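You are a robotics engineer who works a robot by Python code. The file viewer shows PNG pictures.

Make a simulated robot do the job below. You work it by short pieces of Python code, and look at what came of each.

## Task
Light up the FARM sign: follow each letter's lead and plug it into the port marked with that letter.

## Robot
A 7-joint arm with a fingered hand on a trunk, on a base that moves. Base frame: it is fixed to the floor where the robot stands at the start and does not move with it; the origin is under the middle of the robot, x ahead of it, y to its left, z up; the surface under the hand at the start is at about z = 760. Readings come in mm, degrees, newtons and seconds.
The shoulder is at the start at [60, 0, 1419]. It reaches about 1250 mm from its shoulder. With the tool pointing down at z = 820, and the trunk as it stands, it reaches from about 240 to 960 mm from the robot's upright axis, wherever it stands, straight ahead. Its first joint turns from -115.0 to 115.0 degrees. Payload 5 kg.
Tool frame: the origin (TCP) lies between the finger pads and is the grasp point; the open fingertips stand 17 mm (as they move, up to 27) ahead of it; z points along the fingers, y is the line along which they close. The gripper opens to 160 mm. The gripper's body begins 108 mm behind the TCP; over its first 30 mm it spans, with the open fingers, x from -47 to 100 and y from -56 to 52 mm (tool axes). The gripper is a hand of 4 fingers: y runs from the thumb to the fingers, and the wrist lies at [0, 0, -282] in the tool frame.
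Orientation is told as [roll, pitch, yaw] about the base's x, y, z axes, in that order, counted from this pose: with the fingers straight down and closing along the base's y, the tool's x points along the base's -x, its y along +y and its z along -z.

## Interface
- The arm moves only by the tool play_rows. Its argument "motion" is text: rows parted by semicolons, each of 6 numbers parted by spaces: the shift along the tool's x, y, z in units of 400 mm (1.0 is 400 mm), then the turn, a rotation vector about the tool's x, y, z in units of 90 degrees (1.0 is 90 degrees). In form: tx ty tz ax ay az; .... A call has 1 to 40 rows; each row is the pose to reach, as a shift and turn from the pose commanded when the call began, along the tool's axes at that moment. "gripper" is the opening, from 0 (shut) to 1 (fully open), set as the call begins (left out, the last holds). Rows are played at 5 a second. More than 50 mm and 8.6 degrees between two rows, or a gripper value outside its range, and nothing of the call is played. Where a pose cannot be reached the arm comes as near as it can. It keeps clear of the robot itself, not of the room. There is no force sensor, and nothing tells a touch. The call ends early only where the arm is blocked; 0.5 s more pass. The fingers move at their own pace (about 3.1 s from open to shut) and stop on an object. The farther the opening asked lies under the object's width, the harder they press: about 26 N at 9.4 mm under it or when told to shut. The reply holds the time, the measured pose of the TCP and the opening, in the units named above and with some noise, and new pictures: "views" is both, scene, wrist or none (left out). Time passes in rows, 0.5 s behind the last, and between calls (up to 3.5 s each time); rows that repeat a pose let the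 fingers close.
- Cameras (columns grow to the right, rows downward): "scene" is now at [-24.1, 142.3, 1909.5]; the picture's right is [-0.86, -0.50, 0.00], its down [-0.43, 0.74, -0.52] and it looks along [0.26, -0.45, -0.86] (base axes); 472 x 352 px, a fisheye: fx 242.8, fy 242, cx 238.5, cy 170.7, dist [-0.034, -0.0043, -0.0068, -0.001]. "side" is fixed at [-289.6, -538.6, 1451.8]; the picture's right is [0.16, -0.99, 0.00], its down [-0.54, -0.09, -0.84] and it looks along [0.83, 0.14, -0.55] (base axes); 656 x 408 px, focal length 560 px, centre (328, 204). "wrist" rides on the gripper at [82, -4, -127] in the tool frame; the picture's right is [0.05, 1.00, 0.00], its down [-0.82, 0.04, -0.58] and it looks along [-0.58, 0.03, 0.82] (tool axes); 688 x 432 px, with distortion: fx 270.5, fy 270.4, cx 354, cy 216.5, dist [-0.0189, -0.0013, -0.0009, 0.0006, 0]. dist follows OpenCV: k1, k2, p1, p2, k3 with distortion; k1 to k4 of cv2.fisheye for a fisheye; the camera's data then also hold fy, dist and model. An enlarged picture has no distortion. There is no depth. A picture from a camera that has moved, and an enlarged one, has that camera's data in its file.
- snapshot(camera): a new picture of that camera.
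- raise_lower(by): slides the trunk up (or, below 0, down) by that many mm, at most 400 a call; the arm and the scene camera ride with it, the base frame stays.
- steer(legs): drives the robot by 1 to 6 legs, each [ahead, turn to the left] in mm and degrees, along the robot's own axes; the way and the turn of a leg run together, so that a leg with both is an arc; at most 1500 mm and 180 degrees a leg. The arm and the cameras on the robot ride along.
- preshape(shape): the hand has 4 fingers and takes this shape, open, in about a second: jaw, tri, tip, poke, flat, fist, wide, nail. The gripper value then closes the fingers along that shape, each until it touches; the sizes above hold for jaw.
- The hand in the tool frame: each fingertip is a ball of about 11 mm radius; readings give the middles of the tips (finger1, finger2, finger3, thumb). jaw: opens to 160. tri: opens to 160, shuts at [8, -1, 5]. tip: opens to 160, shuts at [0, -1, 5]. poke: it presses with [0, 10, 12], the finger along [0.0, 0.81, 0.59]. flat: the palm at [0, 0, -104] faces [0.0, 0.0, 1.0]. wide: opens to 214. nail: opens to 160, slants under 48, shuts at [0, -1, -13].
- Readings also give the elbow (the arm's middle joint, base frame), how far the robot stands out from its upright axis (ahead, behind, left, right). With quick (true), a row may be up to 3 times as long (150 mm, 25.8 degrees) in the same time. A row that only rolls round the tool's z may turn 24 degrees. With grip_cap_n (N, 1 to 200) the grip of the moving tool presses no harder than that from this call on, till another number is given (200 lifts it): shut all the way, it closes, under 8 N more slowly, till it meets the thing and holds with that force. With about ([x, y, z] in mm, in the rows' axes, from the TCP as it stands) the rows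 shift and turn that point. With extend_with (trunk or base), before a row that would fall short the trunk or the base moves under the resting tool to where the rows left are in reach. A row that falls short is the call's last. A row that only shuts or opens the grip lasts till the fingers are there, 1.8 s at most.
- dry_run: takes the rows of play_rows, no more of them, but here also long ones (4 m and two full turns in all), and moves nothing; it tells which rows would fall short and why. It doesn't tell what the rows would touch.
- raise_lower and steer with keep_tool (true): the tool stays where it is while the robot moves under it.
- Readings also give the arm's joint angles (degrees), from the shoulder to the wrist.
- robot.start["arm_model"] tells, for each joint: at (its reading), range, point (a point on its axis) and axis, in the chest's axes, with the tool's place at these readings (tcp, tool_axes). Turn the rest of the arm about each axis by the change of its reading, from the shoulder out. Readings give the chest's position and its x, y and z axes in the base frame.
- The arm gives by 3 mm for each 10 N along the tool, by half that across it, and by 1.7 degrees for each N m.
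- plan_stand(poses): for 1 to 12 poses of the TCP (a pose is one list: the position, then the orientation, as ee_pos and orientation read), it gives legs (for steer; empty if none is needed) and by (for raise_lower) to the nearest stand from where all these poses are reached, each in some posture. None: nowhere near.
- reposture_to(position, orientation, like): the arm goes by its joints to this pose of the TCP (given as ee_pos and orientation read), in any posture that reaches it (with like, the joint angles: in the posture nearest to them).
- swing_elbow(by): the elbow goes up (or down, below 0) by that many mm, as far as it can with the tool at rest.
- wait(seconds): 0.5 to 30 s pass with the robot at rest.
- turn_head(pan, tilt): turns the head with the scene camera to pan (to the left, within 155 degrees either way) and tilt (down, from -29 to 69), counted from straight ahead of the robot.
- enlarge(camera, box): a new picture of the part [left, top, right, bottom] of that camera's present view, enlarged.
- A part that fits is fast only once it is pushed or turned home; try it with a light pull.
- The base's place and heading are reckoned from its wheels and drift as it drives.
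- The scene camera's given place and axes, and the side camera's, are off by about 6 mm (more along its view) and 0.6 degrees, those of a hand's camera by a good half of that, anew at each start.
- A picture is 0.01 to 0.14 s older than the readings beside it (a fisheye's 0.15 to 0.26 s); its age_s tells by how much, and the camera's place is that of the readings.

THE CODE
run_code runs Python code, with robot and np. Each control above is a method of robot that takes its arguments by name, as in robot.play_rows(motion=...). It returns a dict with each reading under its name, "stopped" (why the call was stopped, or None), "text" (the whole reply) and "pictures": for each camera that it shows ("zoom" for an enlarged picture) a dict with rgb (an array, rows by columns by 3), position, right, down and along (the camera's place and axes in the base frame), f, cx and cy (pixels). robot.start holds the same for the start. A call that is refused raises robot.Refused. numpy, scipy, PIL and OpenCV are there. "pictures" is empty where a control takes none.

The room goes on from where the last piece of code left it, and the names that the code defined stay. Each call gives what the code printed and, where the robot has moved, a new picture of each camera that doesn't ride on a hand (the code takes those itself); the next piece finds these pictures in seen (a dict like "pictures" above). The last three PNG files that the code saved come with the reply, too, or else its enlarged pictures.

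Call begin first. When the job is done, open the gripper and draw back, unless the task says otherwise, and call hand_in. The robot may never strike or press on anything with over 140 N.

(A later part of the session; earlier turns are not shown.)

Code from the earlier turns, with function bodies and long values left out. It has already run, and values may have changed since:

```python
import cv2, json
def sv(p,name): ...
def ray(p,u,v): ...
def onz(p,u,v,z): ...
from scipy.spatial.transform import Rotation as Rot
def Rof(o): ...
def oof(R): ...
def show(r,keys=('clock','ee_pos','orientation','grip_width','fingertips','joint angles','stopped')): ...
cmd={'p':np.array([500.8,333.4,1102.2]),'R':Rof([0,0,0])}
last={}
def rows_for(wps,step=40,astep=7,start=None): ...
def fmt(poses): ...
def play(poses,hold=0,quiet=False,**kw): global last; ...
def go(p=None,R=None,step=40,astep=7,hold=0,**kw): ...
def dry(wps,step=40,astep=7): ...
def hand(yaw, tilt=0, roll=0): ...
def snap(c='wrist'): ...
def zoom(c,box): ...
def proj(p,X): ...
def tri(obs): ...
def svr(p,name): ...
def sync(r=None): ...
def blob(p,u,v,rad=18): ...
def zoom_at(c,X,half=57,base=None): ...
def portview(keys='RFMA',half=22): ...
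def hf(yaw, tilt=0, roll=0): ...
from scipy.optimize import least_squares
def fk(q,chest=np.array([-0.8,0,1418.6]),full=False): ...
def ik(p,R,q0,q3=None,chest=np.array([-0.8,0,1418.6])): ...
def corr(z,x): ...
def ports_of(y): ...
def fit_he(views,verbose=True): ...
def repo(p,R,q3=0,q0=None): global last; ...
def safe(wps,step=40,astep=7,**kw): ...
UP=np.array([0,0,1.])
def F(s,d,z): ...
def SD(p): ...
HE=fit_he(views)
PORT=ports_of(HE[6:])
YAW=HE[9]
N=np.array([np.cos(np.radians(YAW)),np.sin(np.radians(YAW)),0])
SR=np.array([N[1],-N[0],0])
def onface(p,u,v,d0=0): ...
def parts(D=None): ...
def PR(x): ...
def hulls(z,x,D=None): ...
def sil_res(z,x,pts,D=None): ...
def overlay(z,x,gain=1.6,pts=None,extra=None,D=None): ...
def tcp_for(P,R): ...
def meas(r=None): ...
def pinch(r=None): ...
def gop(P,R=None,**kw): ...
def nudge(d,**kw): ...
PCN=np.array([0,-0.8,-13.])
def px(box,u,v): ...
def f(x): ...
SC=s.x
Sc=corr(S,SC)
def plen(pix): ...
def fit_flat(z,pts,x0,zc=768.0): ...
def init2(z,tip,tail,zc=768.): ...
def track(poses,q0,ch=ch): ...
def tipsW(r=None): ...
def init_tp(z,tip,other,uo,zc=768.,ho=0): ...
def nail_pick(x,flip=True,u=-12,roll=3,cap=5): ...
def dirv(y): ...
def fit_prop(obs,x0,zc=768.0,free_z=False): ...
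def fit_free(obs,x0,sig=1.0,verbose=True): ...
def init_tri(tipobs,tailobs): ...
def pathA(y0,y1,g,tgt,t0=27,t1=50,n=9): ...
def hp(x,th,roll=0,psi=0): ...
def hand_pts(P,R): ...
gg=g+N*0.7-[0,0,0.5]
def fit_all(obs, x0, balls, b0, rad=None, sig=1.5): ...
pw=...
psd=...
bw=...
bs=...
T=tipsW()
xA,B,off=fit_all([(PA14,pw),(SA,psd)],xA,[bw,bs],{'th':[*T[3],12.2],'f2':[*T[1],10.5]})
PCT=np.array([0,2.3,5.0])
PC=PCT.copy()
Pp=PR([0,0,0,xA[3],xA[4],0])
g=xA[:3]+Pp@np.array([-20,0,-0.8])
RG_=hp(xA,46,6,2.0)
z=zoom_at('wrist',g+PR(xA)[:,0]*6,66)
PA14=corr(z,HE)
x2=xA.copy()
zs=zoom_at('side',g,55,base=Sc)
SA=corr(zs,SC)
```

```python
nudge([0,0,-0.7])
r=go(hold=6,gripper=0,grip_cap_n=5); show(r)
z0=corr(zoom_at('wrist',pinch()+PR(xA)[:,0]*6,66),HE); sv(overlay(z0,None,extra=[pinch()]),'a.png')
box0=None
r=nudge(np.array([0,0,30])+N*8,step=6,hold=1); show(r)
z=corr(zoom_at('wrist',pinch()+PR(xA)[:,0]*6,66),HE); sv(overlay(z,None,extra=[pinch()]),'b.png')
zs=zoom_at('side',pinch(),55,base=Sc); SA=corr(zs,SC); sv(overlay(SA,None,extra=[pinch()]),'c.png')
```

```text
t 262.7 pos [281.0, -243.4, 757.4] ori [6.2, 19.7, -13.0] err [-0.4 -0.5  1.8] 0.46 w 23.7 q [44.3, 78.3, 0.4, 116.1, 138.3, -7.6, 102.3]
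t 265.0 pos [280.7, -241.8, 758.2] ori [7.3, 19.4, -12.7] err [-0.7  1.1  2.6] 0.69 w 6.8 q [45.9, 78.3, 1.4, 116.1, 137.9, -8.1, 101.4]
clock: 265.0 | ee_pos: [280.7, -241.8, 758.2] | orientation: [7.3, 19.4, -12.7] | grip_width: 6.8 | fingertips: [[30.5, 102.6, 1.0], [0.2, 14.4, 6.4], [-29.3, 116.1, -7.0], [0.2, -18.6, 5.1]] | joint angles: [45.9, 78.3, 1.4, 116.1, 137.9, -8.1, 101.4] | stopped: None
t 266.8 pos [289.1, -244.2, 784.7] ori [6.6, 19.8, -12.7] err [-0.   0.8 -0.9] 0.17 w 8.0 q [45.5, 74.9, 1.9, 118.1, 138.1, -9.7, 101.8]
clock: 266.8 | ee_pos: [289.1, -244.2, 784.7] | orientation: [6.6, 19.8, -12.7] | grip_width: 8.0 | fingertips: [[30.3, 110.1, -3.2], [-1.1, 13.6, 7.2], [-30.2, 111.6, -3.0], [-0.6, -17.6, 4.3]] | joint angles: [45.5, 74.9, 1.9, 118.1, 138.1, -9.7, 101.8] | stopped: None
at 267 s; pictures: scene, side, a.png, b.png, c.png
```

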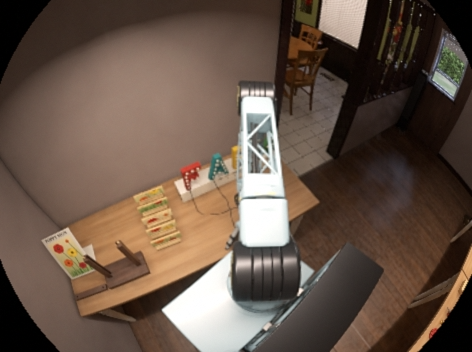

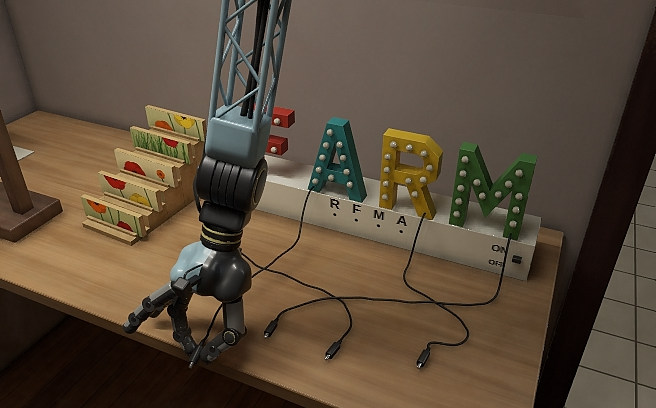

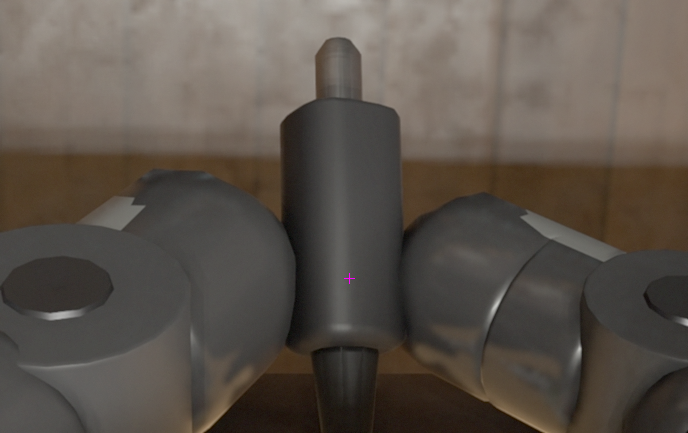

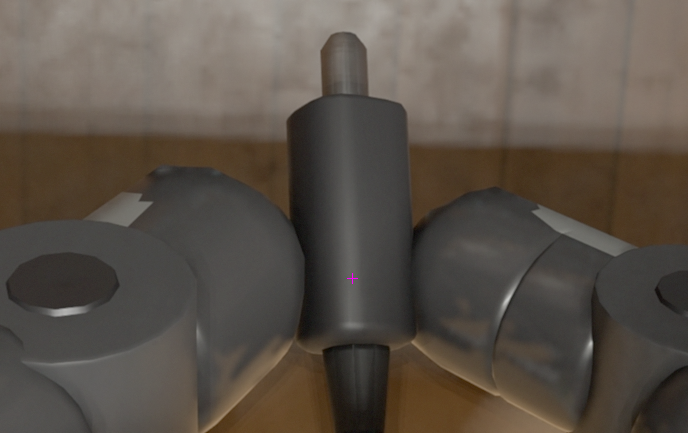

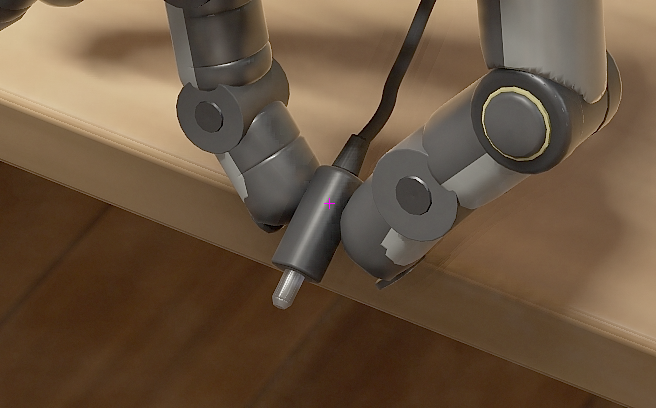

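```python
def inhand(half=72,cy=178): return corr(zoom('wrist',[354-half,cy-half*432/688,354+half,cy+half*432/688]),HE)
def strip(ims,x0=200,x1=500,gain=1.6): return np.hstack([overlay(z,None,gain)[:,x0:x1] for z in ims])
print(proj(snap(),pinch()))
h0=inhand(cy=198)
safe([(tcp_for(F(-115,370,830),hf(166,44,6)),hf(166,44,6))],step=10,astep=4,hold=1); show(last)
h1=inhand(cy=198)
r=robot.wait(seconds=5); show(r)
h2=inhand(cy=198)
r=go(hold=8,grip_cap_n=10); show(r)
h3=inhand(cy=198)
sv(strip([h0,h1,h2,h3]),'a.png')
zs=zoom_at('side',pinch(),55,base=Sc); SA=corr(zs,SC); sv(overlay(SA,None,extra=[pinch()]),'c.png')
```

```text
[356.33913202 201.19096821]
t 268.7 pos [321.2, -265.9, 832.9] ori [8.3, 43.9, -8.3] err [-1.5 -1.9 -0.4] 0.21 w 8.0 q [49.1, 77.9, 13.8, 101.2, 144.2, -52.6, 96.0]
clock: 268.7 | ee_pos: [321.2, -265.9, 832.9] | orientation: [8.3, 43.9, -8.3] | grip_width: 8.0 | fingertips: [[30.3, 110.1, -3.2], [-1.1, 13.6, 7.2], [-29.9, 109.9, -3.3], [-0.6, -17.6, 4.3]] | joint angles: [49.1, 77.9, 13.8, 101.2, 144.2, -52.6, 96.0] | stopped: None
clock: 273.7 | ee_pos: [321.3, -265.9, 832.8] | orientation: [8.3, 43.9, -8.3] | grip_width: 8.0 | fingertips: [[30.3, 110.1, -3.2], [-1.1, 13.6, 7.2], [-29.9, 109.9, -3.3], [-0.6, -17.6, 4.3]] | joint angles: [49.0, 77.8, 13.8, 101.2, 144.2, -52.6, 96.0] | stopped: None
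t 275.6 pos [321.3, -265.9, 832.8] ori [8.3, 43.9, -8.3] err [-1.4 -1.9 -0.5] 0.21 w 8.7 q [49.0, 77.8, 13.8, 101.2, 144.2, -52.6, 96.0]
clock: 275.6 | ee_pos: [321.3, -265.9, 832.8] | orientation: [8.3, 43.9, -8.3] | grip_width: 8.7 | fingertips: [[29.9, 103.3, 1.7], [-0.1, 15.0, 6.3], [-29.7, 103.2, 1.2], [-0.6, -17.6, 4.3]] | joint angles: [49.0, 77.8, 13.8, 101.2, 144.2, -52.6, 96.0] | stopped: None
at 276 s; pictures: scene, side, a.png, c.png
```

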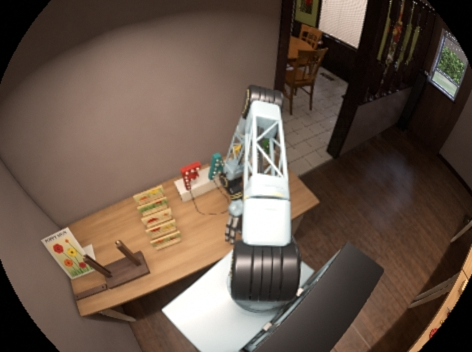

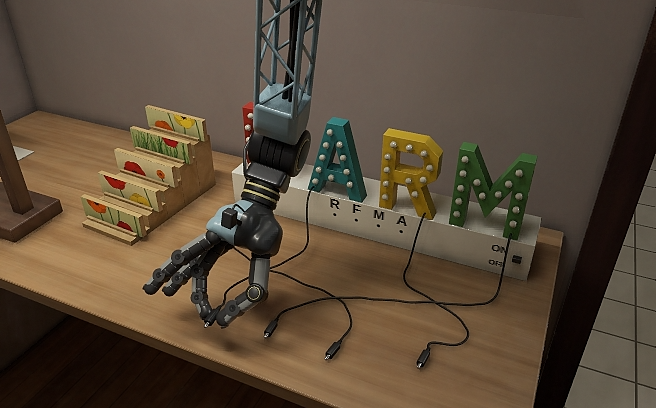

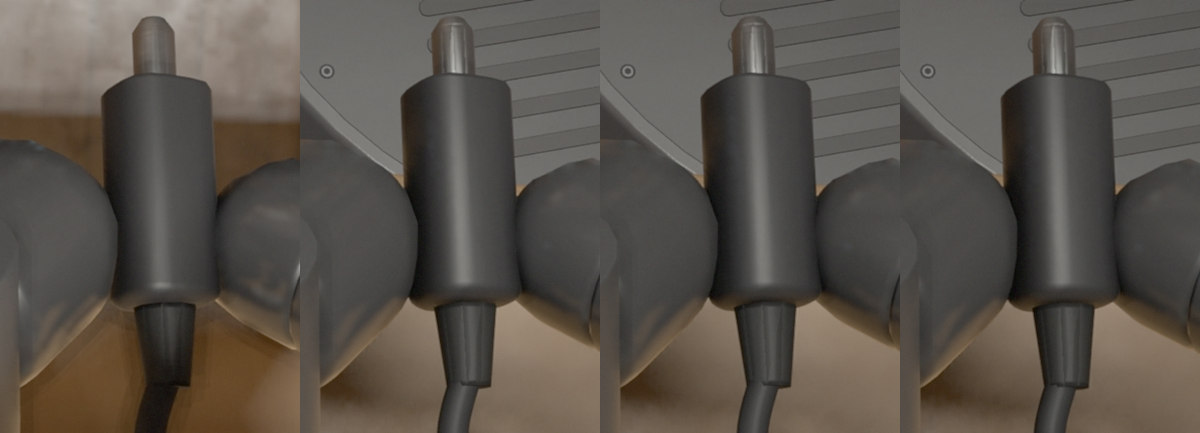

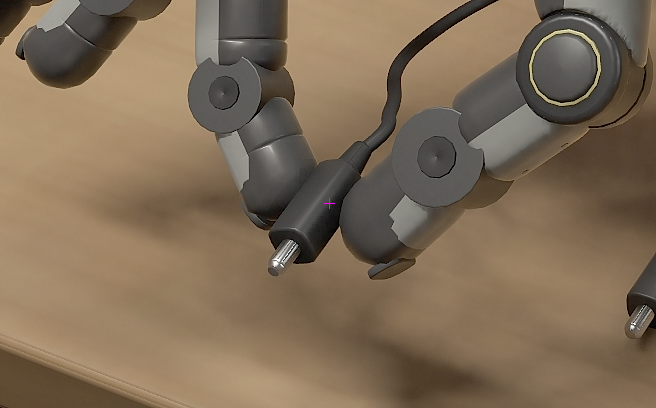

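```python
YP=YAW%360
wp=[(-60,340,850,210),(10,290,850,255),(60,220,845,300),(71,140,825,YP)]
safe([(tcp_for(F(s,d,z),hf(y,44,6)),hf(y,44,6)) for s,d,z,y in wp],step=15,astep=4.6,hold=1); show(last)
h4=inhand(cy=198); sv(strip([h3,h4]),'a.png')
sv(snap(),'b.png')
```

```text
t 284.5 pos [489.0, -496.7, 829.2] ori [8.6, 43.8, 170.4] err [-0.2  1.2  0.9] 0.24 w 8.0 q [36.2, 80.9, -23.7, 109.9, -32.9, -63.6, 101.8]
clock: 284.5 | ee_pos: [489.0, -496.7, 829.2] | orientation: [8.6, 43.8, 170.4] | grip_width: 8.0 | fingertips: [[30.2, 102.7, 1.0], [-0.1, 15.0, 6.3], [-30.1, 102.5, 0.5], [-0.6, -17.6, 4.3]] | joint angles: [36.2, 80.9, -23.7, 109.9, -32.9, -63.6, 101.8] | stopped: None
at 285 s; pictures: scene, side, a.png, b.png
```

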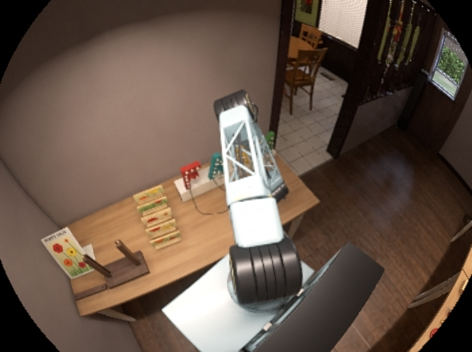

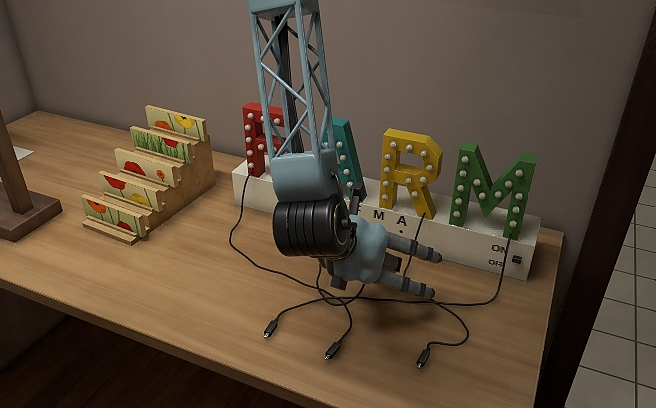

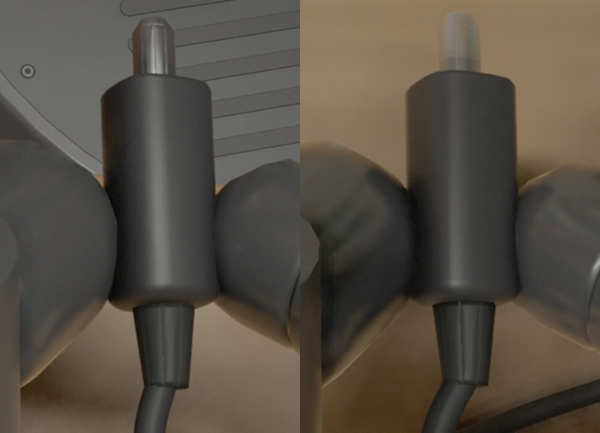

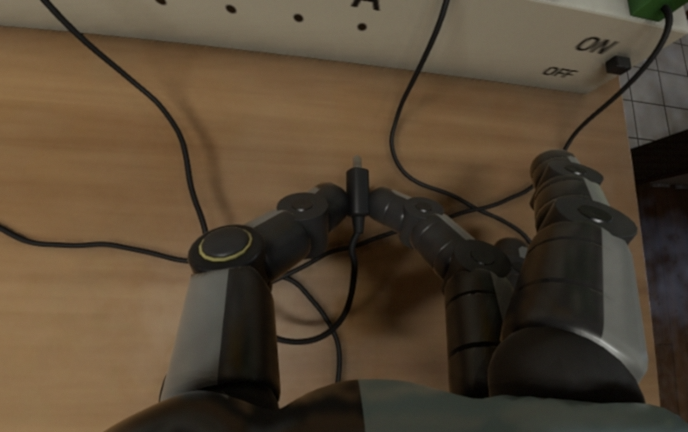

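```python
r4=last
safe([(tcp_for(F(71,140,825),hf(292,44,6)),hf(292,44,6))],step=15,astep=4.6,hold=2); show(last)
h5=inhand(cy=198); sv(overlay(h5,None),'a.png')
zs=zoom_at('side',pinch(),55,base=Sc); SA=corr(zs,SC); sv(overlay(SA,None,extra=[pinch()]),'b.png')
```

```text
t 287.8 pos [493.5, -496.6, 828.6] ori [7.9, 43.7, 117.6] err [0.5 0.5 0.3] 0.32 w 7.8 q [24.2, 78.1, -14.7, 110.1, 28.0, -41.8, 105.5]
clock: 287.8 | ee_pos: [493.5, -496.6, 828.6] | orientation: [7.9, 43.7, 117.6] | grip_width: 7.8 | fingertips: [[29.9, 98.1, 1.6], [-0.1, 15.0, 6.3], [-29.8, 97.3, 3.1], [-0.6, -17.6, 4.3]] | joint angles: [24.2, 78.1, -14.7, 110.1, 28.0, -41.8, 105.5] | stopped: None
at 288 s; pictures: scene, side, a.png, b.png
```

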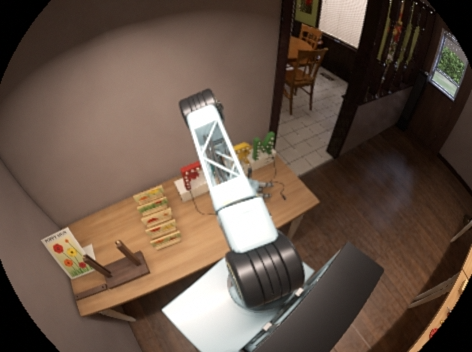

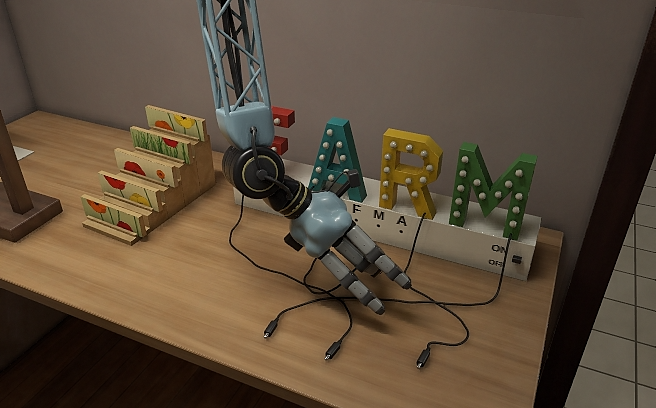

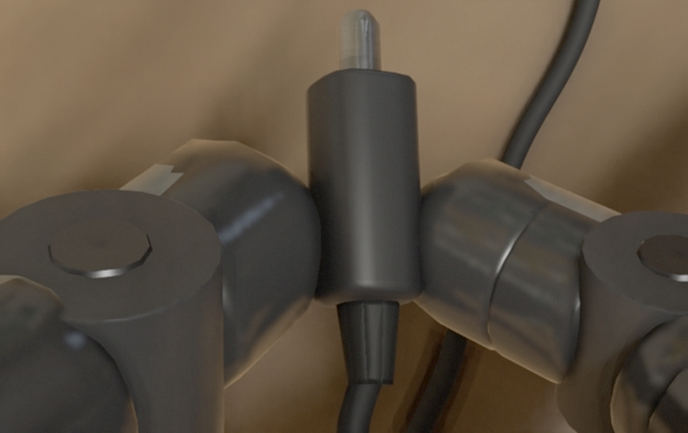

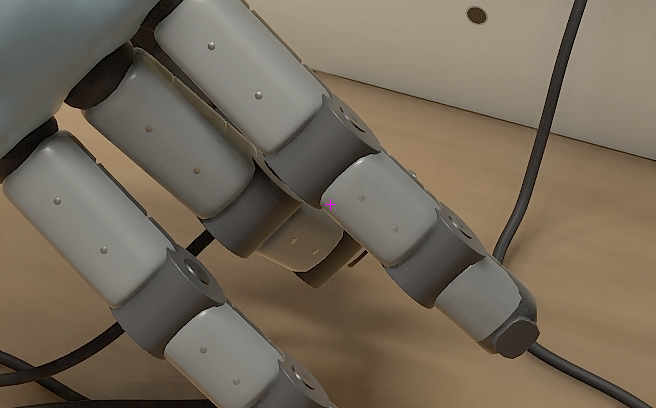

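```python
safe([(tcp_for(F(71,150,825),hf(255,44,6)),hf(255,44,6))],step=15,astep=4.6,hold=1); show(last)
h5=inhand(cy=198); sv(overlay(h5,None),'a.png')
zs=zoom_at('side',pinch(),55,base=Sc); SA=corr(zs,SC); sv(overlay(SA,None,extra=[pinch()]),'b.png')
```

```text
t 290.4 pos [486.2, -496.5, 828.4] ori [8.4, 43.6, 80.6] err [ 0.5 -0.5  0.1] 0.25 w 7.9 q [16.4, 79.7, -18.3, 97.0, 99.7, -26.8, 72.1]
clock: 290.4 | ee_pos: [486.2, -496.5, 828.4] | orientation: [8.4, 43.6, 80.6] | grip_width: 7.9 | fingertips: [[29.7, 100.8, 1.1], [-0.1, 15.0, 6.3], [-29.3, 100.9, 1.1], [-0.6, -17.6, 4.3]] | joint angles: [16.4, 79.7, -18.3, 97.0, 99.7, -26.8, 72.1] | stopped: None
at 290 s; pictures: scene, side, a.png, b.png
```

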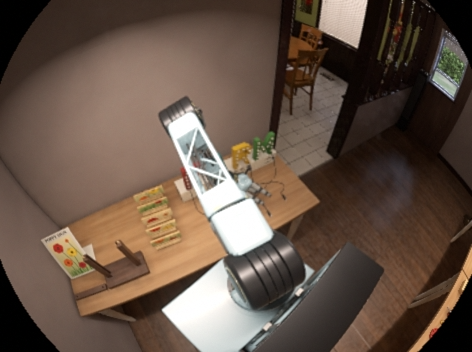

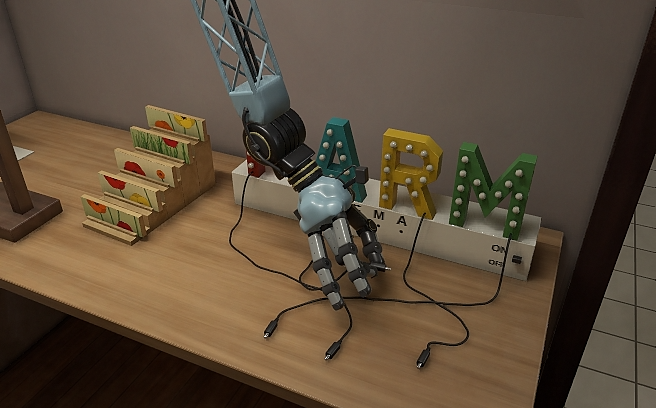

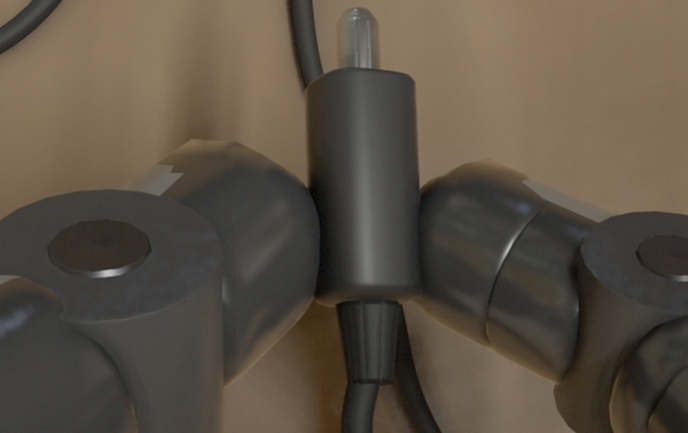

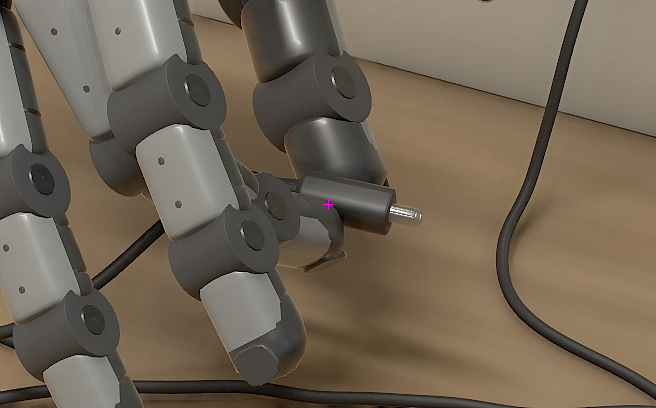

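```python
def crop(z,u0,v0,w,h,k):
    im=cv2.resize(z['rgb'][v0:v0+h,u0:u0+w],None,fx=k,fy=k,interpolation=cv2.INTER_CUBIC)
    return {**z,'rgb':im,'f':z['f']*k,'cx':(z['cx']-u0+0.5)*k-0.5,'cy':(z['cy']-v0+0.5)*k-0.5}
SB=crop(SA,270,145,172,108,4)
r5=last
p,R=meas(); x0=np.array([*(pinch()+dirv(255)*21),255,0,20])
sv(overlay(SB,None,gain=2.0),'a.png')
```

```text
at 290 s; pictures: a.png
```

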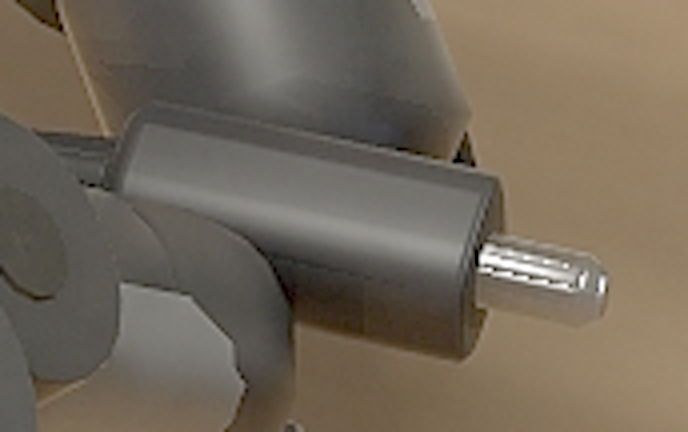

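```python
pw={'b':[(307,95),(308,140),(310,185),(414,85),(417,140),(419,185),(345,68),(375,69),(400,73),(320,77),(328,305),(405,301)],'p':[(338,28),(337,60),(379,28),(380,60),(357,8)],'r':[(337,310),(347,378),(398,310),(393,378),(370,384)]}
psd={'b':[(160,101),(300,133),(440,163),(492,175),(310,325),(380,343),(455,360),(503,210),(485,325),(125,130)],'p':[(510,235),(570,249),(500,310),(565,326),(608,290)],'r':[(50,133),(100,137)]}
xs=fit_free([(h5,pw),(SB,psd)],x0); x=xs[0]; print(x.round(1))
def to_tool(x,r):
    p,R=meas(r); return R.T@(x[:3]-p), R.T@PR(x)
def descr(t,A):
    a=A[:,0]; th=np.degrees(np.arctan2(a[2],a[0])); ps=np.degrees(np.arcsin(-a[1]))
    print('front',t.round(1),'tip',(t+a*9.5).round(1),'theta',th.round(1),'psi',ps.round(1),'pinch along/off',((PC-t)@a).round(1),(PC-t-((PC-t)@a)*a).round(1))
tA,AA=to_tool(x,r5); descr(tA,AA)
sv(overlay(h5,xs[0]),'a.png'); sv(overlay(SB,xs[1],2.0),'b.png')
xm=fit_free([(h5,pw)],x0)[0]; descr(*to_tool(xm,r5))
```

```text
res [-0.1 -0.1 -0.2 -0.1 -0.  -0.   0.   0.1 -0.1  0.   0.  -0.  -0.2  0.1 -0.1 -0.1 -0.2  0.2 -0.1  0.2 -0.1 -0.1  0.  -0.1 -0.1 -0.1 -0.3 -0.1 -0.   0.1  0.4
  0.   0.1  0.  -0.   0.1 -0.2 -0.1  0.1  0.4 -0.4 -0. ] off [ 1.3 -1.3]
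[ 477.4 -516.3  827.1  258.7    1.2   16.4]
front [14.3  3.1 16. ] tip [21.3  2.5 22.4] theta 42.3 psi 3.8 pinch along/off -17.9 [-1.1 -2.   1. ]
res [-0.   0.  -0.1 -0.1  0.   0.  -0.   0.1 -0.1  0.   0.   0.  -0.2  0.1 -0.1 -0.1  0.   0.2 -0.1  0.2 -0.1 -0.1 -0.1] off []
front [14.   3.1 16.4] tip [20.8  2.5 23. ] theta 43.8 psi 3.8 pinch along/off -17.9 [-1.1 -2.   0.9]
at 290 s; pictures: a.png, b.png
```

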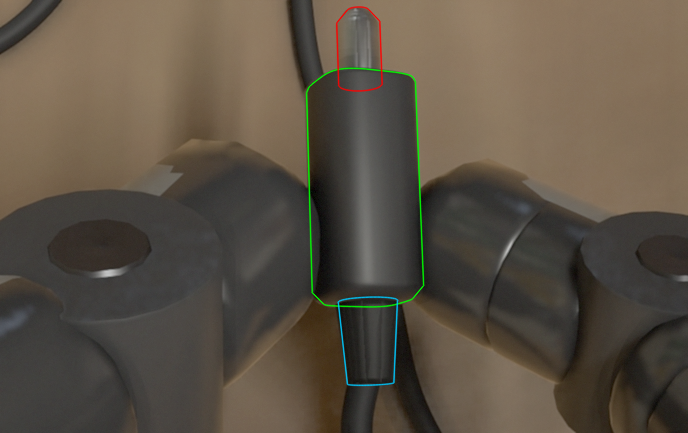

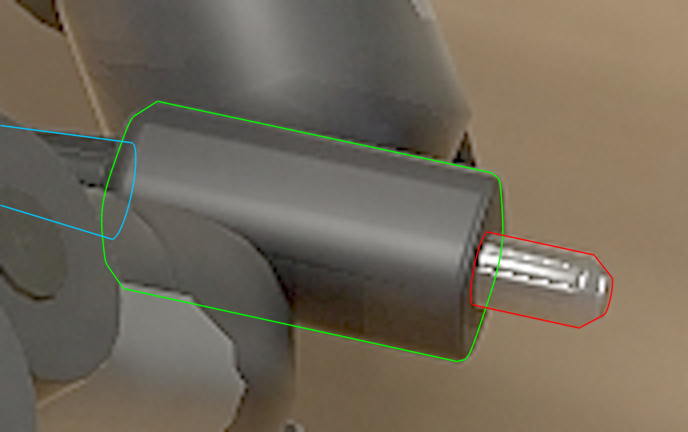

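```python
def align_R(a,roll=6,dpitch=0,dyaw=0,th=44):
    R=hf(YP,th,roll); tgt=Rot.from_euler('z',-dyaw,degrees=True).as_matrix()@(N*np.cos(np.radians(dpitch))+UP*np.sin(np.radians(dpitch)))
    v=R@a; ax=np.cross(v,tgt); return Rot.from_rotvec(ax/np.linalg.norm(ax)*np.arcsin(np.linalg.norm(ax))).as_matrix()@R
def tip_pose(P,R,t,A): return np.array(P)-R@(t+A[:,0]*9.5)
RI=align_R(AA[:,0],roll=6,dpitch=0.5,dyaw=0.5); print(oof(RI))
wps=[(tcp_for(F(71,130,825),hf(300,44,6)),hf(300,44,6)),(tip_pose(PORT['A']-N*70+UP*10,RI,tA,AA),RI),(tip_pose(PORT['A']-N*20,RI,tA,AA),RI)]
safe(wps,step=12,astep=4.6,hold=2); show(last)
def world_plug(t,A,r=None):
    p,R=meas(r); M=R@A; e=Rot.from_matrix(M).as_euler('ZYX',degrees=True); return np.array([*(p+R@t),e[0],-e[1],e[2]])
h6=corr(zoom('wrist',[264,95,424,250]),HE); sv(overlay(h6,world_plug(tA,AA),extra=list(PORT.values())),'a.png')
sv(snap(),'b.png')
```

```text
[  8.1875331   42.95031306 165.71536485]
t 295.9 pos [579.9, -520.3, 804.3] ori [8.3, 42.9, 165.9] err [ 0.5  0.3 -0.3] 0.14 w 7.9 q [32.8, 82.1, -20.7, 99.6, -27.6, -51.4, 107.2]
clock: 295.9 | ee_pos: [579.9, -520.3, 804.3] | orientation: [8.3, 42.9, 165.9] | grip_width: 7.9 | fingertips: [[29.4, 102.1, 0.9], [0.3, 13.7, 6.0], [-30.6, 102.0, 1.3], [-0.6, -17.6, 4.3]] | joint angles: [32.8, 82.1, -20.7, 99.6, -27.6, -51.4, 107.2] | stopped: None
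at 296 s; pictures: scene, side, a.png, b.png
```

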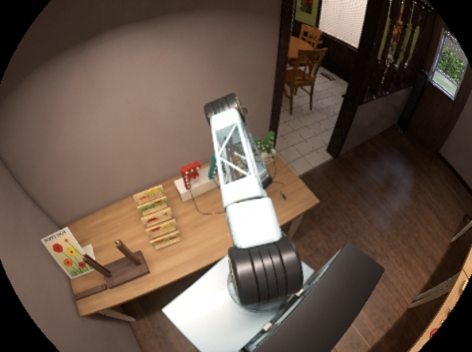

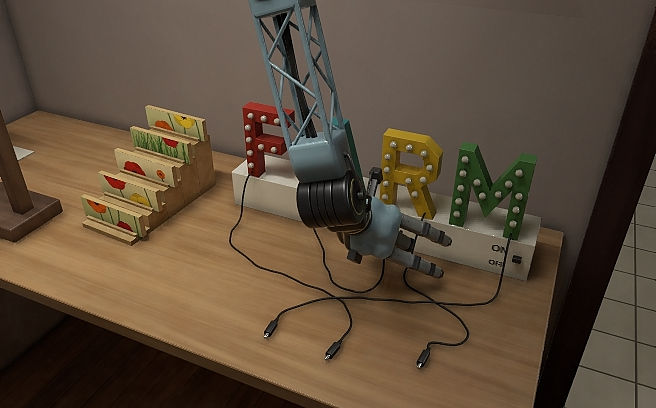

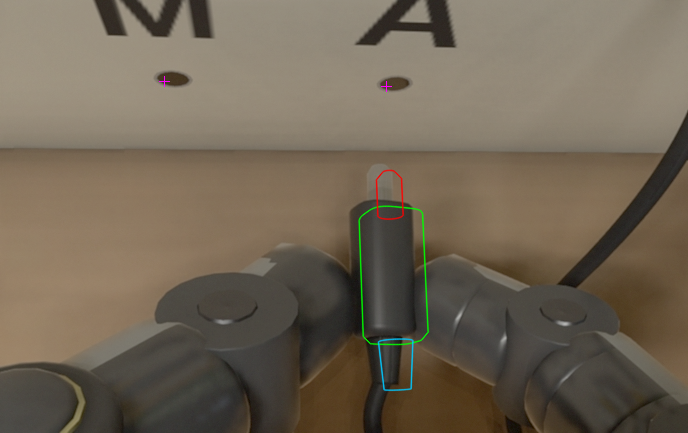

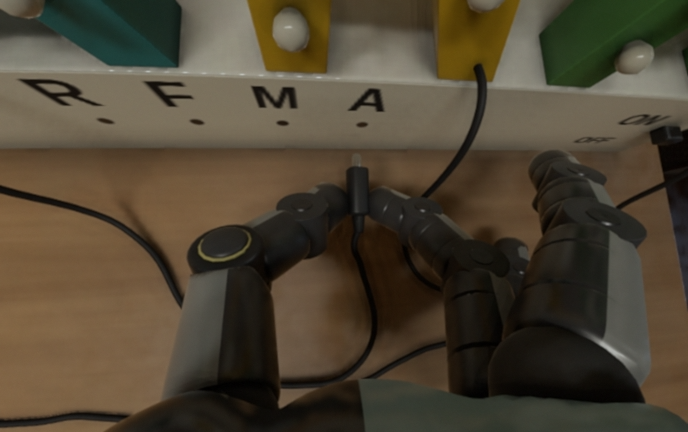

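```python
from scipy.ndimage import map_coordinates
W0=corr(robot.start['pictures']['wrist'],HE); p0_,R0_=np.array(robot.start['ee_pos']),Rof(robot.start['orientation'])
def camax(z): return np.stack([z['right'],z['down'],z['along']],1)
MNT_R=R0_.T@camax(W0); MNT_t=R0_.T@(W0['position']-p0_)
def toolpose(z):
    R=camax(z)@MNT_R.T; R=Rot.from_matrix(R).as_matrix(); return z['position']-R@MNT_t,R
def to_tool(x,z):
    p,R=toolpose(z); return R.T@(x[:3]-p), R.T@PR(x)
def world_plug(t,A,z):
    p,R=toolpose(z); M=R@A; e=Rot.from_matrix(M).as_euler('ZYX',degrees=True); return np.array([*(p+R@t),e[0],-e[1],e[2]])
tA,AA=to_tool(xs[0],h5); descr(tA,AA); print(toolpose(h5)[0],r5['ee_pos'])
def edge_pts(z,x,rng,ubody=(-11,0.5),usepin=True,userelief=True,urear=False):
    g=cv2.GaussianBlur(z['rgb'].astype(np.float32),(0,0),0.9); H=hulls(z,x); sc=z['f']/np.linalg.norm(x[:3]-z['position'])
    c0=proj(z,x[:3]); a=proj(z,x[:3]+PR(x)[:,0])-c0; pts={}
    for k,(uv,eq) in H.items():
        if (k=='p' and not usepin) or (k=='r' and not userelief): continue
        L=[]; seg=np.roll(uv,-1,0)-uv; ln=np.linalg.norm(seg,axis=1); cum=np.r_[0,np.cumsum(ln)]; cen=uv.mean(0)
        for s_ in np.arange(0,cum[-1],0.8*sc):
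            i=min(np.searchsorted(cum,s_,'right')-1,len(uv)-1); q=uv[i]+seg[i]*(s_-cum[i])/ln[i]
            n=np.array([seg[i][1],-seg[i][0]])/ln[i]; n*=np.sign(n@(q-cen)); u=(q-c0)@a/(a@a)
            if k=='b' and not(ubody[0]<u<4): continue
            if k=='p' and (H['b'][1]@[*q,1]).max()<1.0*sc: continue
            if k=='r' and ((H['b'][1]@[*q,1]).max()<1.5*sc or abs(n@a)/np.linalg.norm(a)>0.5): continue
            ts=np.arange(-rng*sc,rng*sc,0.25); P=q[None]+ts[:,None]*n
            if P.min()<1 or P[:,0].max()>g.shape[1]-2 or P[:,1].max()>g.shape[0]-2: continue
            v=np.stack([map_coordinates(g[...,c],[P[:,1],P[:,0]],order=1) for c in range(3)],1)
            if k=='p': d=np.abs(np.gradient(v[:,0]-v[:,2]))*1.5+np.abs(np.gradient(v.mean(1)))*0.5
            else: d=np.gradient(v.mean(1))+np.gradient(v[:,0]-v[:,2])*0.7
            d=cv2.GaussianBlur(d.astype(np.float32)[None],(0,0),2)[0]; j=d.argmax()
            if 1<j<len(d)-2 and d[j]>0.5: L.append(tuple(P[j]))
        pts[k]=L
    return pts
def trackplug(z,t,A,rngs=(2.5,1.2,0.6),sd_depth=0.3,sd_pitch=1.5,**kw):
    x0=world_plug(t,A,z); x=x0.copy(); dr=(x0[:3]-z['position']); dr/=np.linalg.norm(dr)
    for rg in rngs:
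        pts=edge_pts(z,x,rg,**kw); n=sum(len(v) for v in pts.values()); w=np.sqrt(15/max(n,1))/0.12
        f=lambda y: np.r_[np.array(sil_res(z,y,pts))*w,(y[:3]-x0[:3])@dr/sd_depth,(y[4]-x0[4])/sd_pitch,(y[5]-x0[5])/15]
        s=least_squares(f,x,loss='cauchy',f_scale=0.15*w); x=s.x
    print('n',n,'med res',np.median(np.abs(s.fun[:-3]))/w)
    return x,pts
def find_ports(z,keys):
    o={}
    for k in keys:
        u,v=proj(z,PORT[k]); d=np.linalg.norm(PORT[k]-z['position']); sc=z['f']/d; rad=int(7*sc); rv=int(4*sc)
        g=cv2.GaussianBlur(z['rgb'].astype(np.float32).mean(2),(0,0),max(1,1.0*sc))
        u0,v0=int(u),int(v); s=g[max(0,v0-rv):v0+rv,max(0,u0-rad):u0+rad]; j,i=np.unravel_index(s.argmin(),s.shape)
        b=blob(z,max(0,u0-rad)+i,max(0,v0-rv)+j,int(5*sc)); o[k]=b[:2]
    return o
def port_offset(z,o,key):
    def f(y):
        e=[]
        for k in o: e+=list((proj(z,PORT[k]+y)-o[k])*np.linalg.norm(PORT[k]-z['position'])/z['f']/(0.05 if k==key else 0.15))
        return e+list(y/1.5)
    s=least_squares(f,np.zeros(3)); return s.x,np.round(s.fun[:-3]*0.15,2)
zp=corr(zoom('wrist',[80,60,400,200]),HE); o=find_ports(zp,'RFMA'); dP,res=port_offset(zp,o,'A'); print(dP.round(1),res)
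h7=inhand(half=85,cy=170)
x,pts=trackplug(h7,tA,AA); t2,A2=to_tool(x,h7); descr(t2,A2)
sv(overlay(h7,x,pts=pts,extra=[PORT['A']+dP]),'a.png'); sv(overlay(zp,None,extra=[PORT[k]+dP for k in PORT]),'b.png')
tip=x[:3]+PR(x)[:,0]*9.5; e=PORT['A']+dP-tip; print('to port: right',(e@SR).round(1),'in',(e@N).round(1),'up',e[2].round(1),'yaw err',round((x[3]-YAW+180)%360-180,1),'pitch',x[4].round(1), zp['position'],h7['position'])
```

```text
front [16.5  2.3 15.8] tip [23.5  1.7 22.2] theta 42.5 psi 3.6 pinch along/off -19.4 [-2.2 -1.2  2.3]
[ 485.49807005 -494.80190837  826.81416375] [486.2, -496.5, 828.4]
[-0.1 -1.8  0.5] [ 0.17 -0.19 -0.21 -0.1  -0.2   0.03  0.07  0.12]
n 75 med res 0.03959223594073254
front [16.9  2.  16. ] tip [23.9  1.4 22.4] theta 42.3 psi 3.5 pinch along/off -19.9 [-2.2 -0.9  2.4]
to port: right 4.2 in 18.8 up 0.2 yaw err -0.8 pitch 0.6 [ 559.30558378 -492.15947812  956.31012259] [ 559.30558378 -492.15947812  956.31012259]
at 296 s; pictures: a.png, b.png
```

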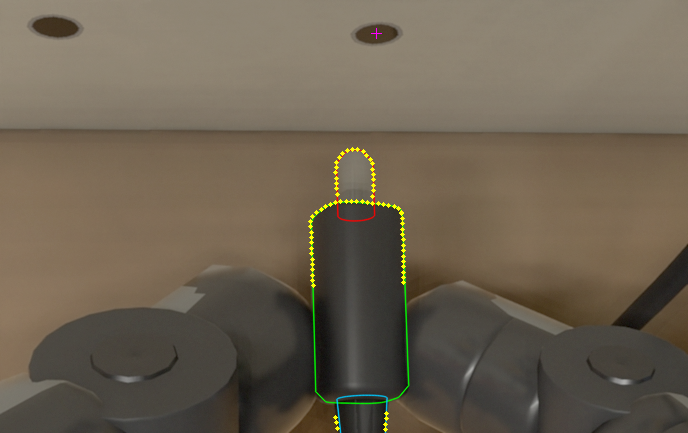

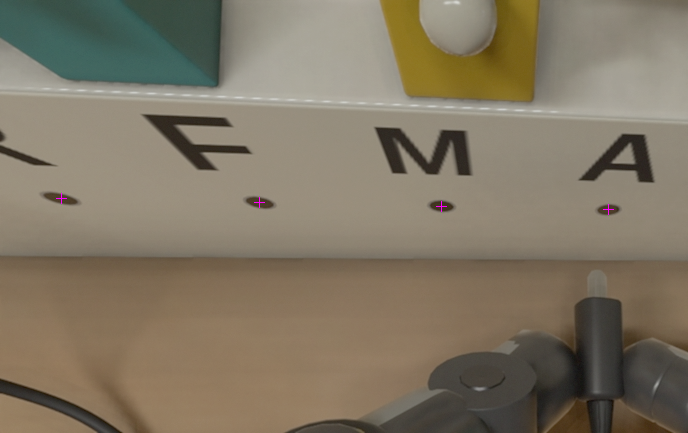

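```python
HOLD={'t':t2,'A':A2}
def measure(key,keys='RFMA',name='a.png',update=True,reuse=None,**kw):
    global dP
    b=corr(snap(),HE)
    uv=proj(b,[PORT[k] for k in keys]); lo=uv.min(0)-[25,20]; hi=uv.max(0)+[25,20]
    zp=corr(zoom('wrist',[max(lo[0],0),max(lo[1],0),min(hi[0],688),hi[1]]),HE)
    o=find_ports(zp,keys); dP,res=port_offset(zp,o,key)
    h=inhand(half=72,cy=182)
    sh=h['position']-zp['position']
    x,pts=trackplug(h,HOLD['t'],HOLD['A'],**kw); t,A=to_tool(x,h); descr(t,A)
    if update: HOLD['t'],HOLD['A']=t,A
    Pk=PORT[key]+dP+sh
    tip=x[:3]+PR(x)[:,0]*9.5; e=Pk-tip
    print('ports res',np.abs(res).max(),'dP',dP.round(1),'| to port: right',(e@SR).round(1),'in',(e@N).round(1),'up',e[2].round(1),'yaw err',round((x[3]-YAW+180)%360-180,1),'pitch',x[4].round(1))
    raw=overlay(h,None)[:,190:520]; sv(np.hstack([raw,overlay(h,x,extra=[Pk,tip])[:,190:520]]),name)
    return np.array([e@SR,e@N,e[2]])
def mv(right=0,inn=0,up=0,**kw): return nudge(SR*right+N*inn+UP*up,**kw)
mv(4.2,10,0.2,step=4,hold=2)
e=measure('A')
mv(e[0],e[1]-3.5,e[2],step=2,hold=2)
e=measure('A',name='b.png')
```

```text
t 297.0 pos [588.8, -526.9, 804.8] ori [8.1, 42.8, 165.9] err [ 0.9  0.4 -0. ] 0.29 w 7.9 q [33.0, 82.1, -20.5, 98.2, -28.2, -50.1, 107.8]
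n 79 med res 0.05587988721738373
front [16.9  2.  16. ] tip [23.8  1.5 22.4] theta 42.5 psi 3.3 pinch along/off -19.8 [-2.3 -0.8  2.4]
ports res 0.38 dP [-1.   1.  -0.3] | to port: right 0.1 in 9.0 up -0.4 yaw err -1.0 pitch 0.3
t 298.1 pos [593.0, -528.5, 805.3] ori [8.2, 43.0, 165.8] err [-0.1  0.4  0.8] 0.09 w 7.9 q [33.0, 82.1, -20.4, 97.5, -28.2, -49.5, 108.0]
n 79 med res 0.0380811942144767
front [16.8  2.  15.9] tip [23.8  1.4 22.4] theta 42.9 psi 3.3 pinch along/off -19.8 [-2.4 -0.8  2.5]
ports res 0.76 dP [-1.2 -0.9  0.1] | to port: right 0.0 in 3.9 up 0.0 yaw err -0.9 pitch 0.0
at 298 s; pictures: scene, side, a.png, b.png
```

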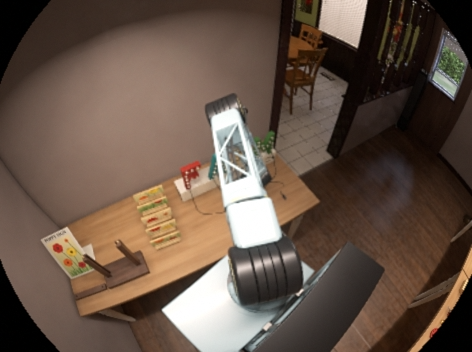

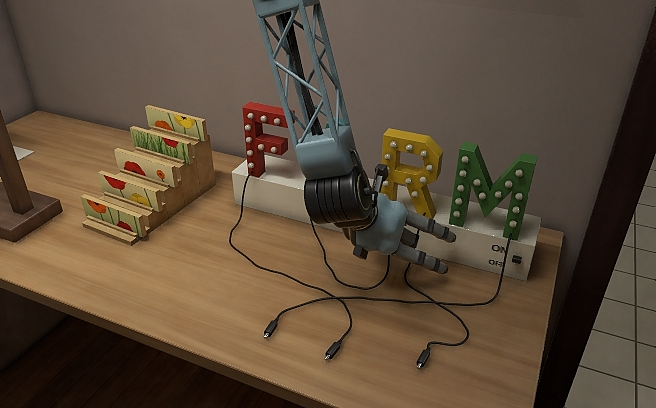

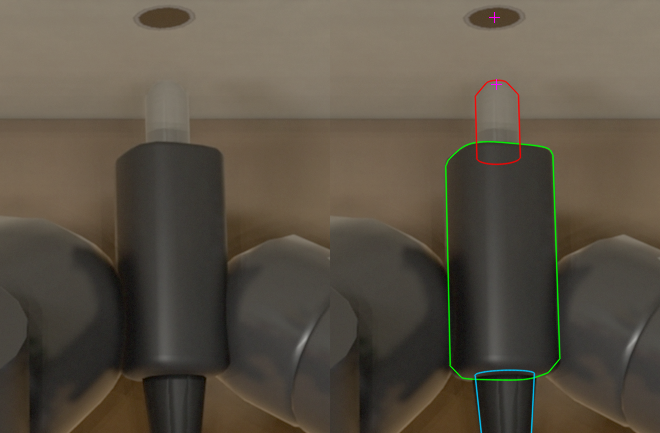

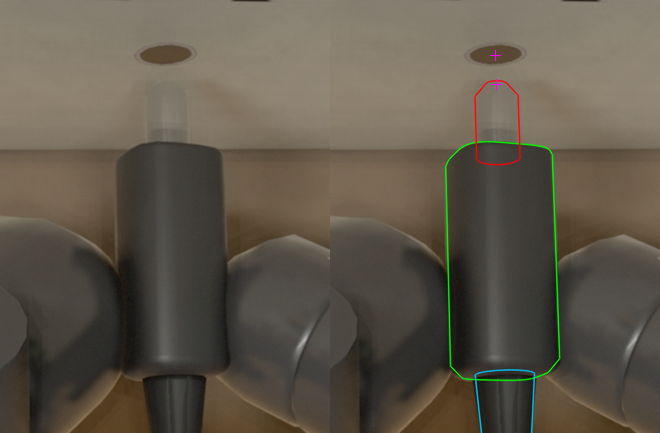

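```python
mv(0,4.5,0,step=1.5,hold=2)
e=measure('A',keys='RFM',name='a.png',usepin=False,update=False)
mv(0,3,0,step=1,hold=2)
e=measure('A',keys='RFM',name='b.png',usepin=False,update=False); show(last)
sv(snap(),'c.png')
```

```text
t 299.2 pos [597.3, -531.0, 804.2] ori [8.2, 43.0, 165.8] err [-0.1 -0.9 -0.3] 0.09 w 7.9 q [33.1, 82.2, -20.2, 97.0, -28.4, -49.1, 108.1]
n 58 med res 0.059706716631661376
front [16.8  2.  15.9] tip [23.7  1.4 22.4] theta 43.1 psi 3.3 pinch along/off -19.7 [-2.5 -0.8  2.6]
ports res 0.24 dP [-0.9 -1.2  0.4] | to port: right -0.3 in -0.3 up 1.1 yaw err -1.0 pitch -0.2
t 300.3 pos [599.4, -530.9, 803.7] ori [8.2, 42.9, 165.9] err [-0.9  0.  -0.8] 0.18 w 8.0 q [33.0, 82.1, -20.1, 96.8, -28.4, -48.7, 108.2]
n 55 med res 0.064312471386458
front [16.3  2.  15.7] tip [22.9  1.5 22.5] theta 45.9 psi 3.3 pinch along/off -19.0 [-3.1 -0.8  2.9]
ports res 0.18 dP [ 0.2 -1.4  0.3] | to port: right 0.0 in -1.9 up 1.2 yaw err -1.4 pitch -2.9
clock: 300.3 | ee_pos: [599.4, -530.9, 803.7] | orientation: [8.2, 42.9, 165.9] | grip_width: 8.0 | fingertips: [[29.4, 102.1, 0.9], [0.3, 13.7, 6.0], [-30.6, 102.0, 1.3], [-0.6, -17.6, 4.3]] | joint angles: [33.0, 82.1, -20.1, 96.8, -28.4, -48.7, 108.2] | stopped: None
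at 300 s; pictures: scene, side, a.png, b.png, c.png
```

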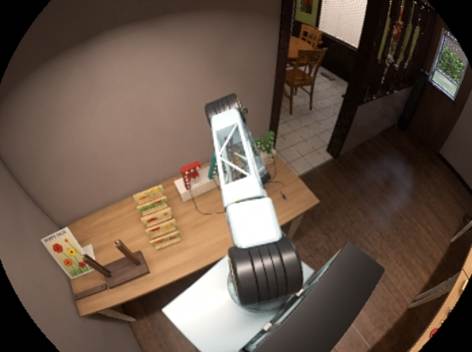

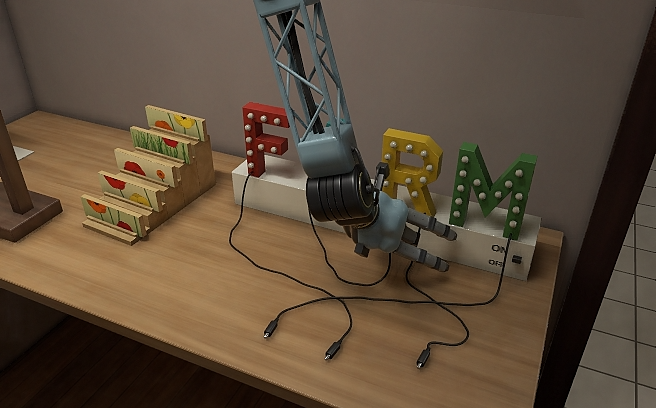

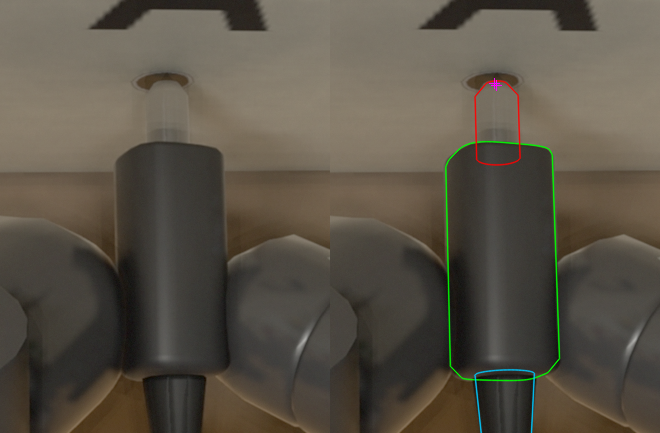

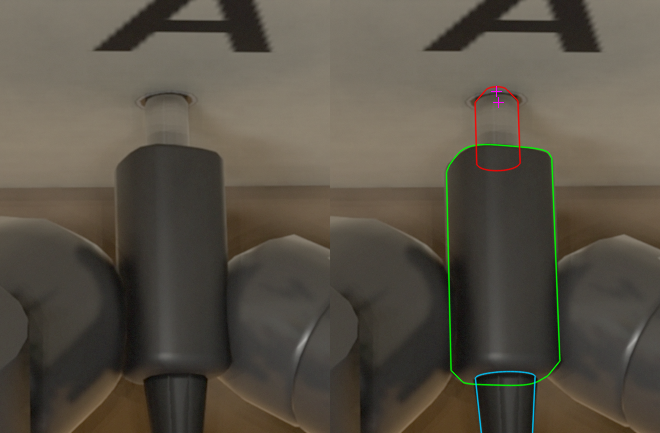

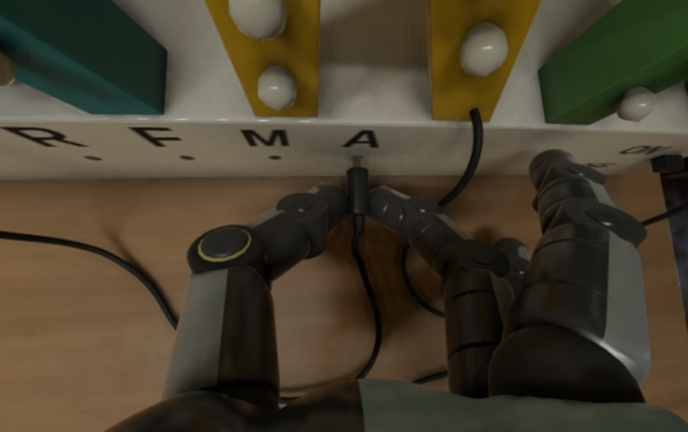

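```python
PIV=np.array([0,0,5.3])
def feed(inn,dt=0,up=0,right=0,dyaw=0,n=4,hold=2,**kw):
    P0=cmd['p']+cmd['R']@PIV; Rs=cmd['R']; P=[]
    for i in range(1,n+1):
        f=i/n; R=Rot.from_euler('z',-dyaw*f,degrees=True).as_matrix()@Rs@Rot.from_euler('y',dt*f,degrees=True).as_matrix()
        P.append((P0+(N*inn+UP*up+SR*right)*f-R@PIV,R))
    return play(P,hold=hold,**kw)
def look(key,keys,name):
    return measure(key,keys=keys,name=name,usepin=False,update=True,sd_pitch=4)
feed(2,dt=5,up=-0.5)
e=look('A','RFM','a.png')
feed(2,dt=5)
e=look('A','RFM','b.png'); show(last)
sv(snap(),'c.png')
```

```text
t 301.6 pos [600.7, -532.2, 803.3] ori [9.0, 47.6, 167.0] err [-1.2 -0.8 -0.3] 0.35 w 7.8 q [34.0, 83.9, -19.8, 96.6, -26.0, -54.7, 105.7]
n 55 med res 0.07571105439974948
front [15.5  1.8 15.3] tip [21.4  1.  22.7] theta 51.2 psi 5.2 pinch along/off -17.7 [-4.4 -1.1  3.4]
ports res 0.17 dP [-0.5 -1.   0.5] | to port: right 0.1 in -2.9 up 0.4 yaw err 0.5 pitch -3.7
t 303.0 pos [601.0, -531.3, 802.7] ori [9.7, 52.7, 168.0] err [-2.6  0.5 -0.6] 0.23 w 8.1 q [34.6, 86.1, -19.7, 96.0, -24.0, -61.2, 104.3]
n 52 med res 0.049224510579074655
front [14.6  1.9 15. ] tip [20.1  0.9 22.7] theta 55.0 psi 5.8 pinch along/off -16.5 [-5.2 -1.2  3.5]
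ports res 0.2 dP [-0.1 -1.5  1.6] | to port: right 0.6 in -3.9 up -0.7 yaw err 1.3 pitch -2.4
clock: 303.0 | ee_pos: [601.0, -531.3, 802.7] | orientation: [9.7, 52.7, 168.0] | grip_width: 8.1 | fingertips: [[29.5, 95.2, 5.5], [0.3, 13.7, 6.0], [-29.6, 94.9, 4.1], [-0.7, -16.0, 4.2]] | joint angles: [34.6, 86.1, -19.7, 96.0, -24.0, -61.2, 104.3] | stopped: None
at 303 s; pictures: scene, side, a.png, b.png, c.png
```

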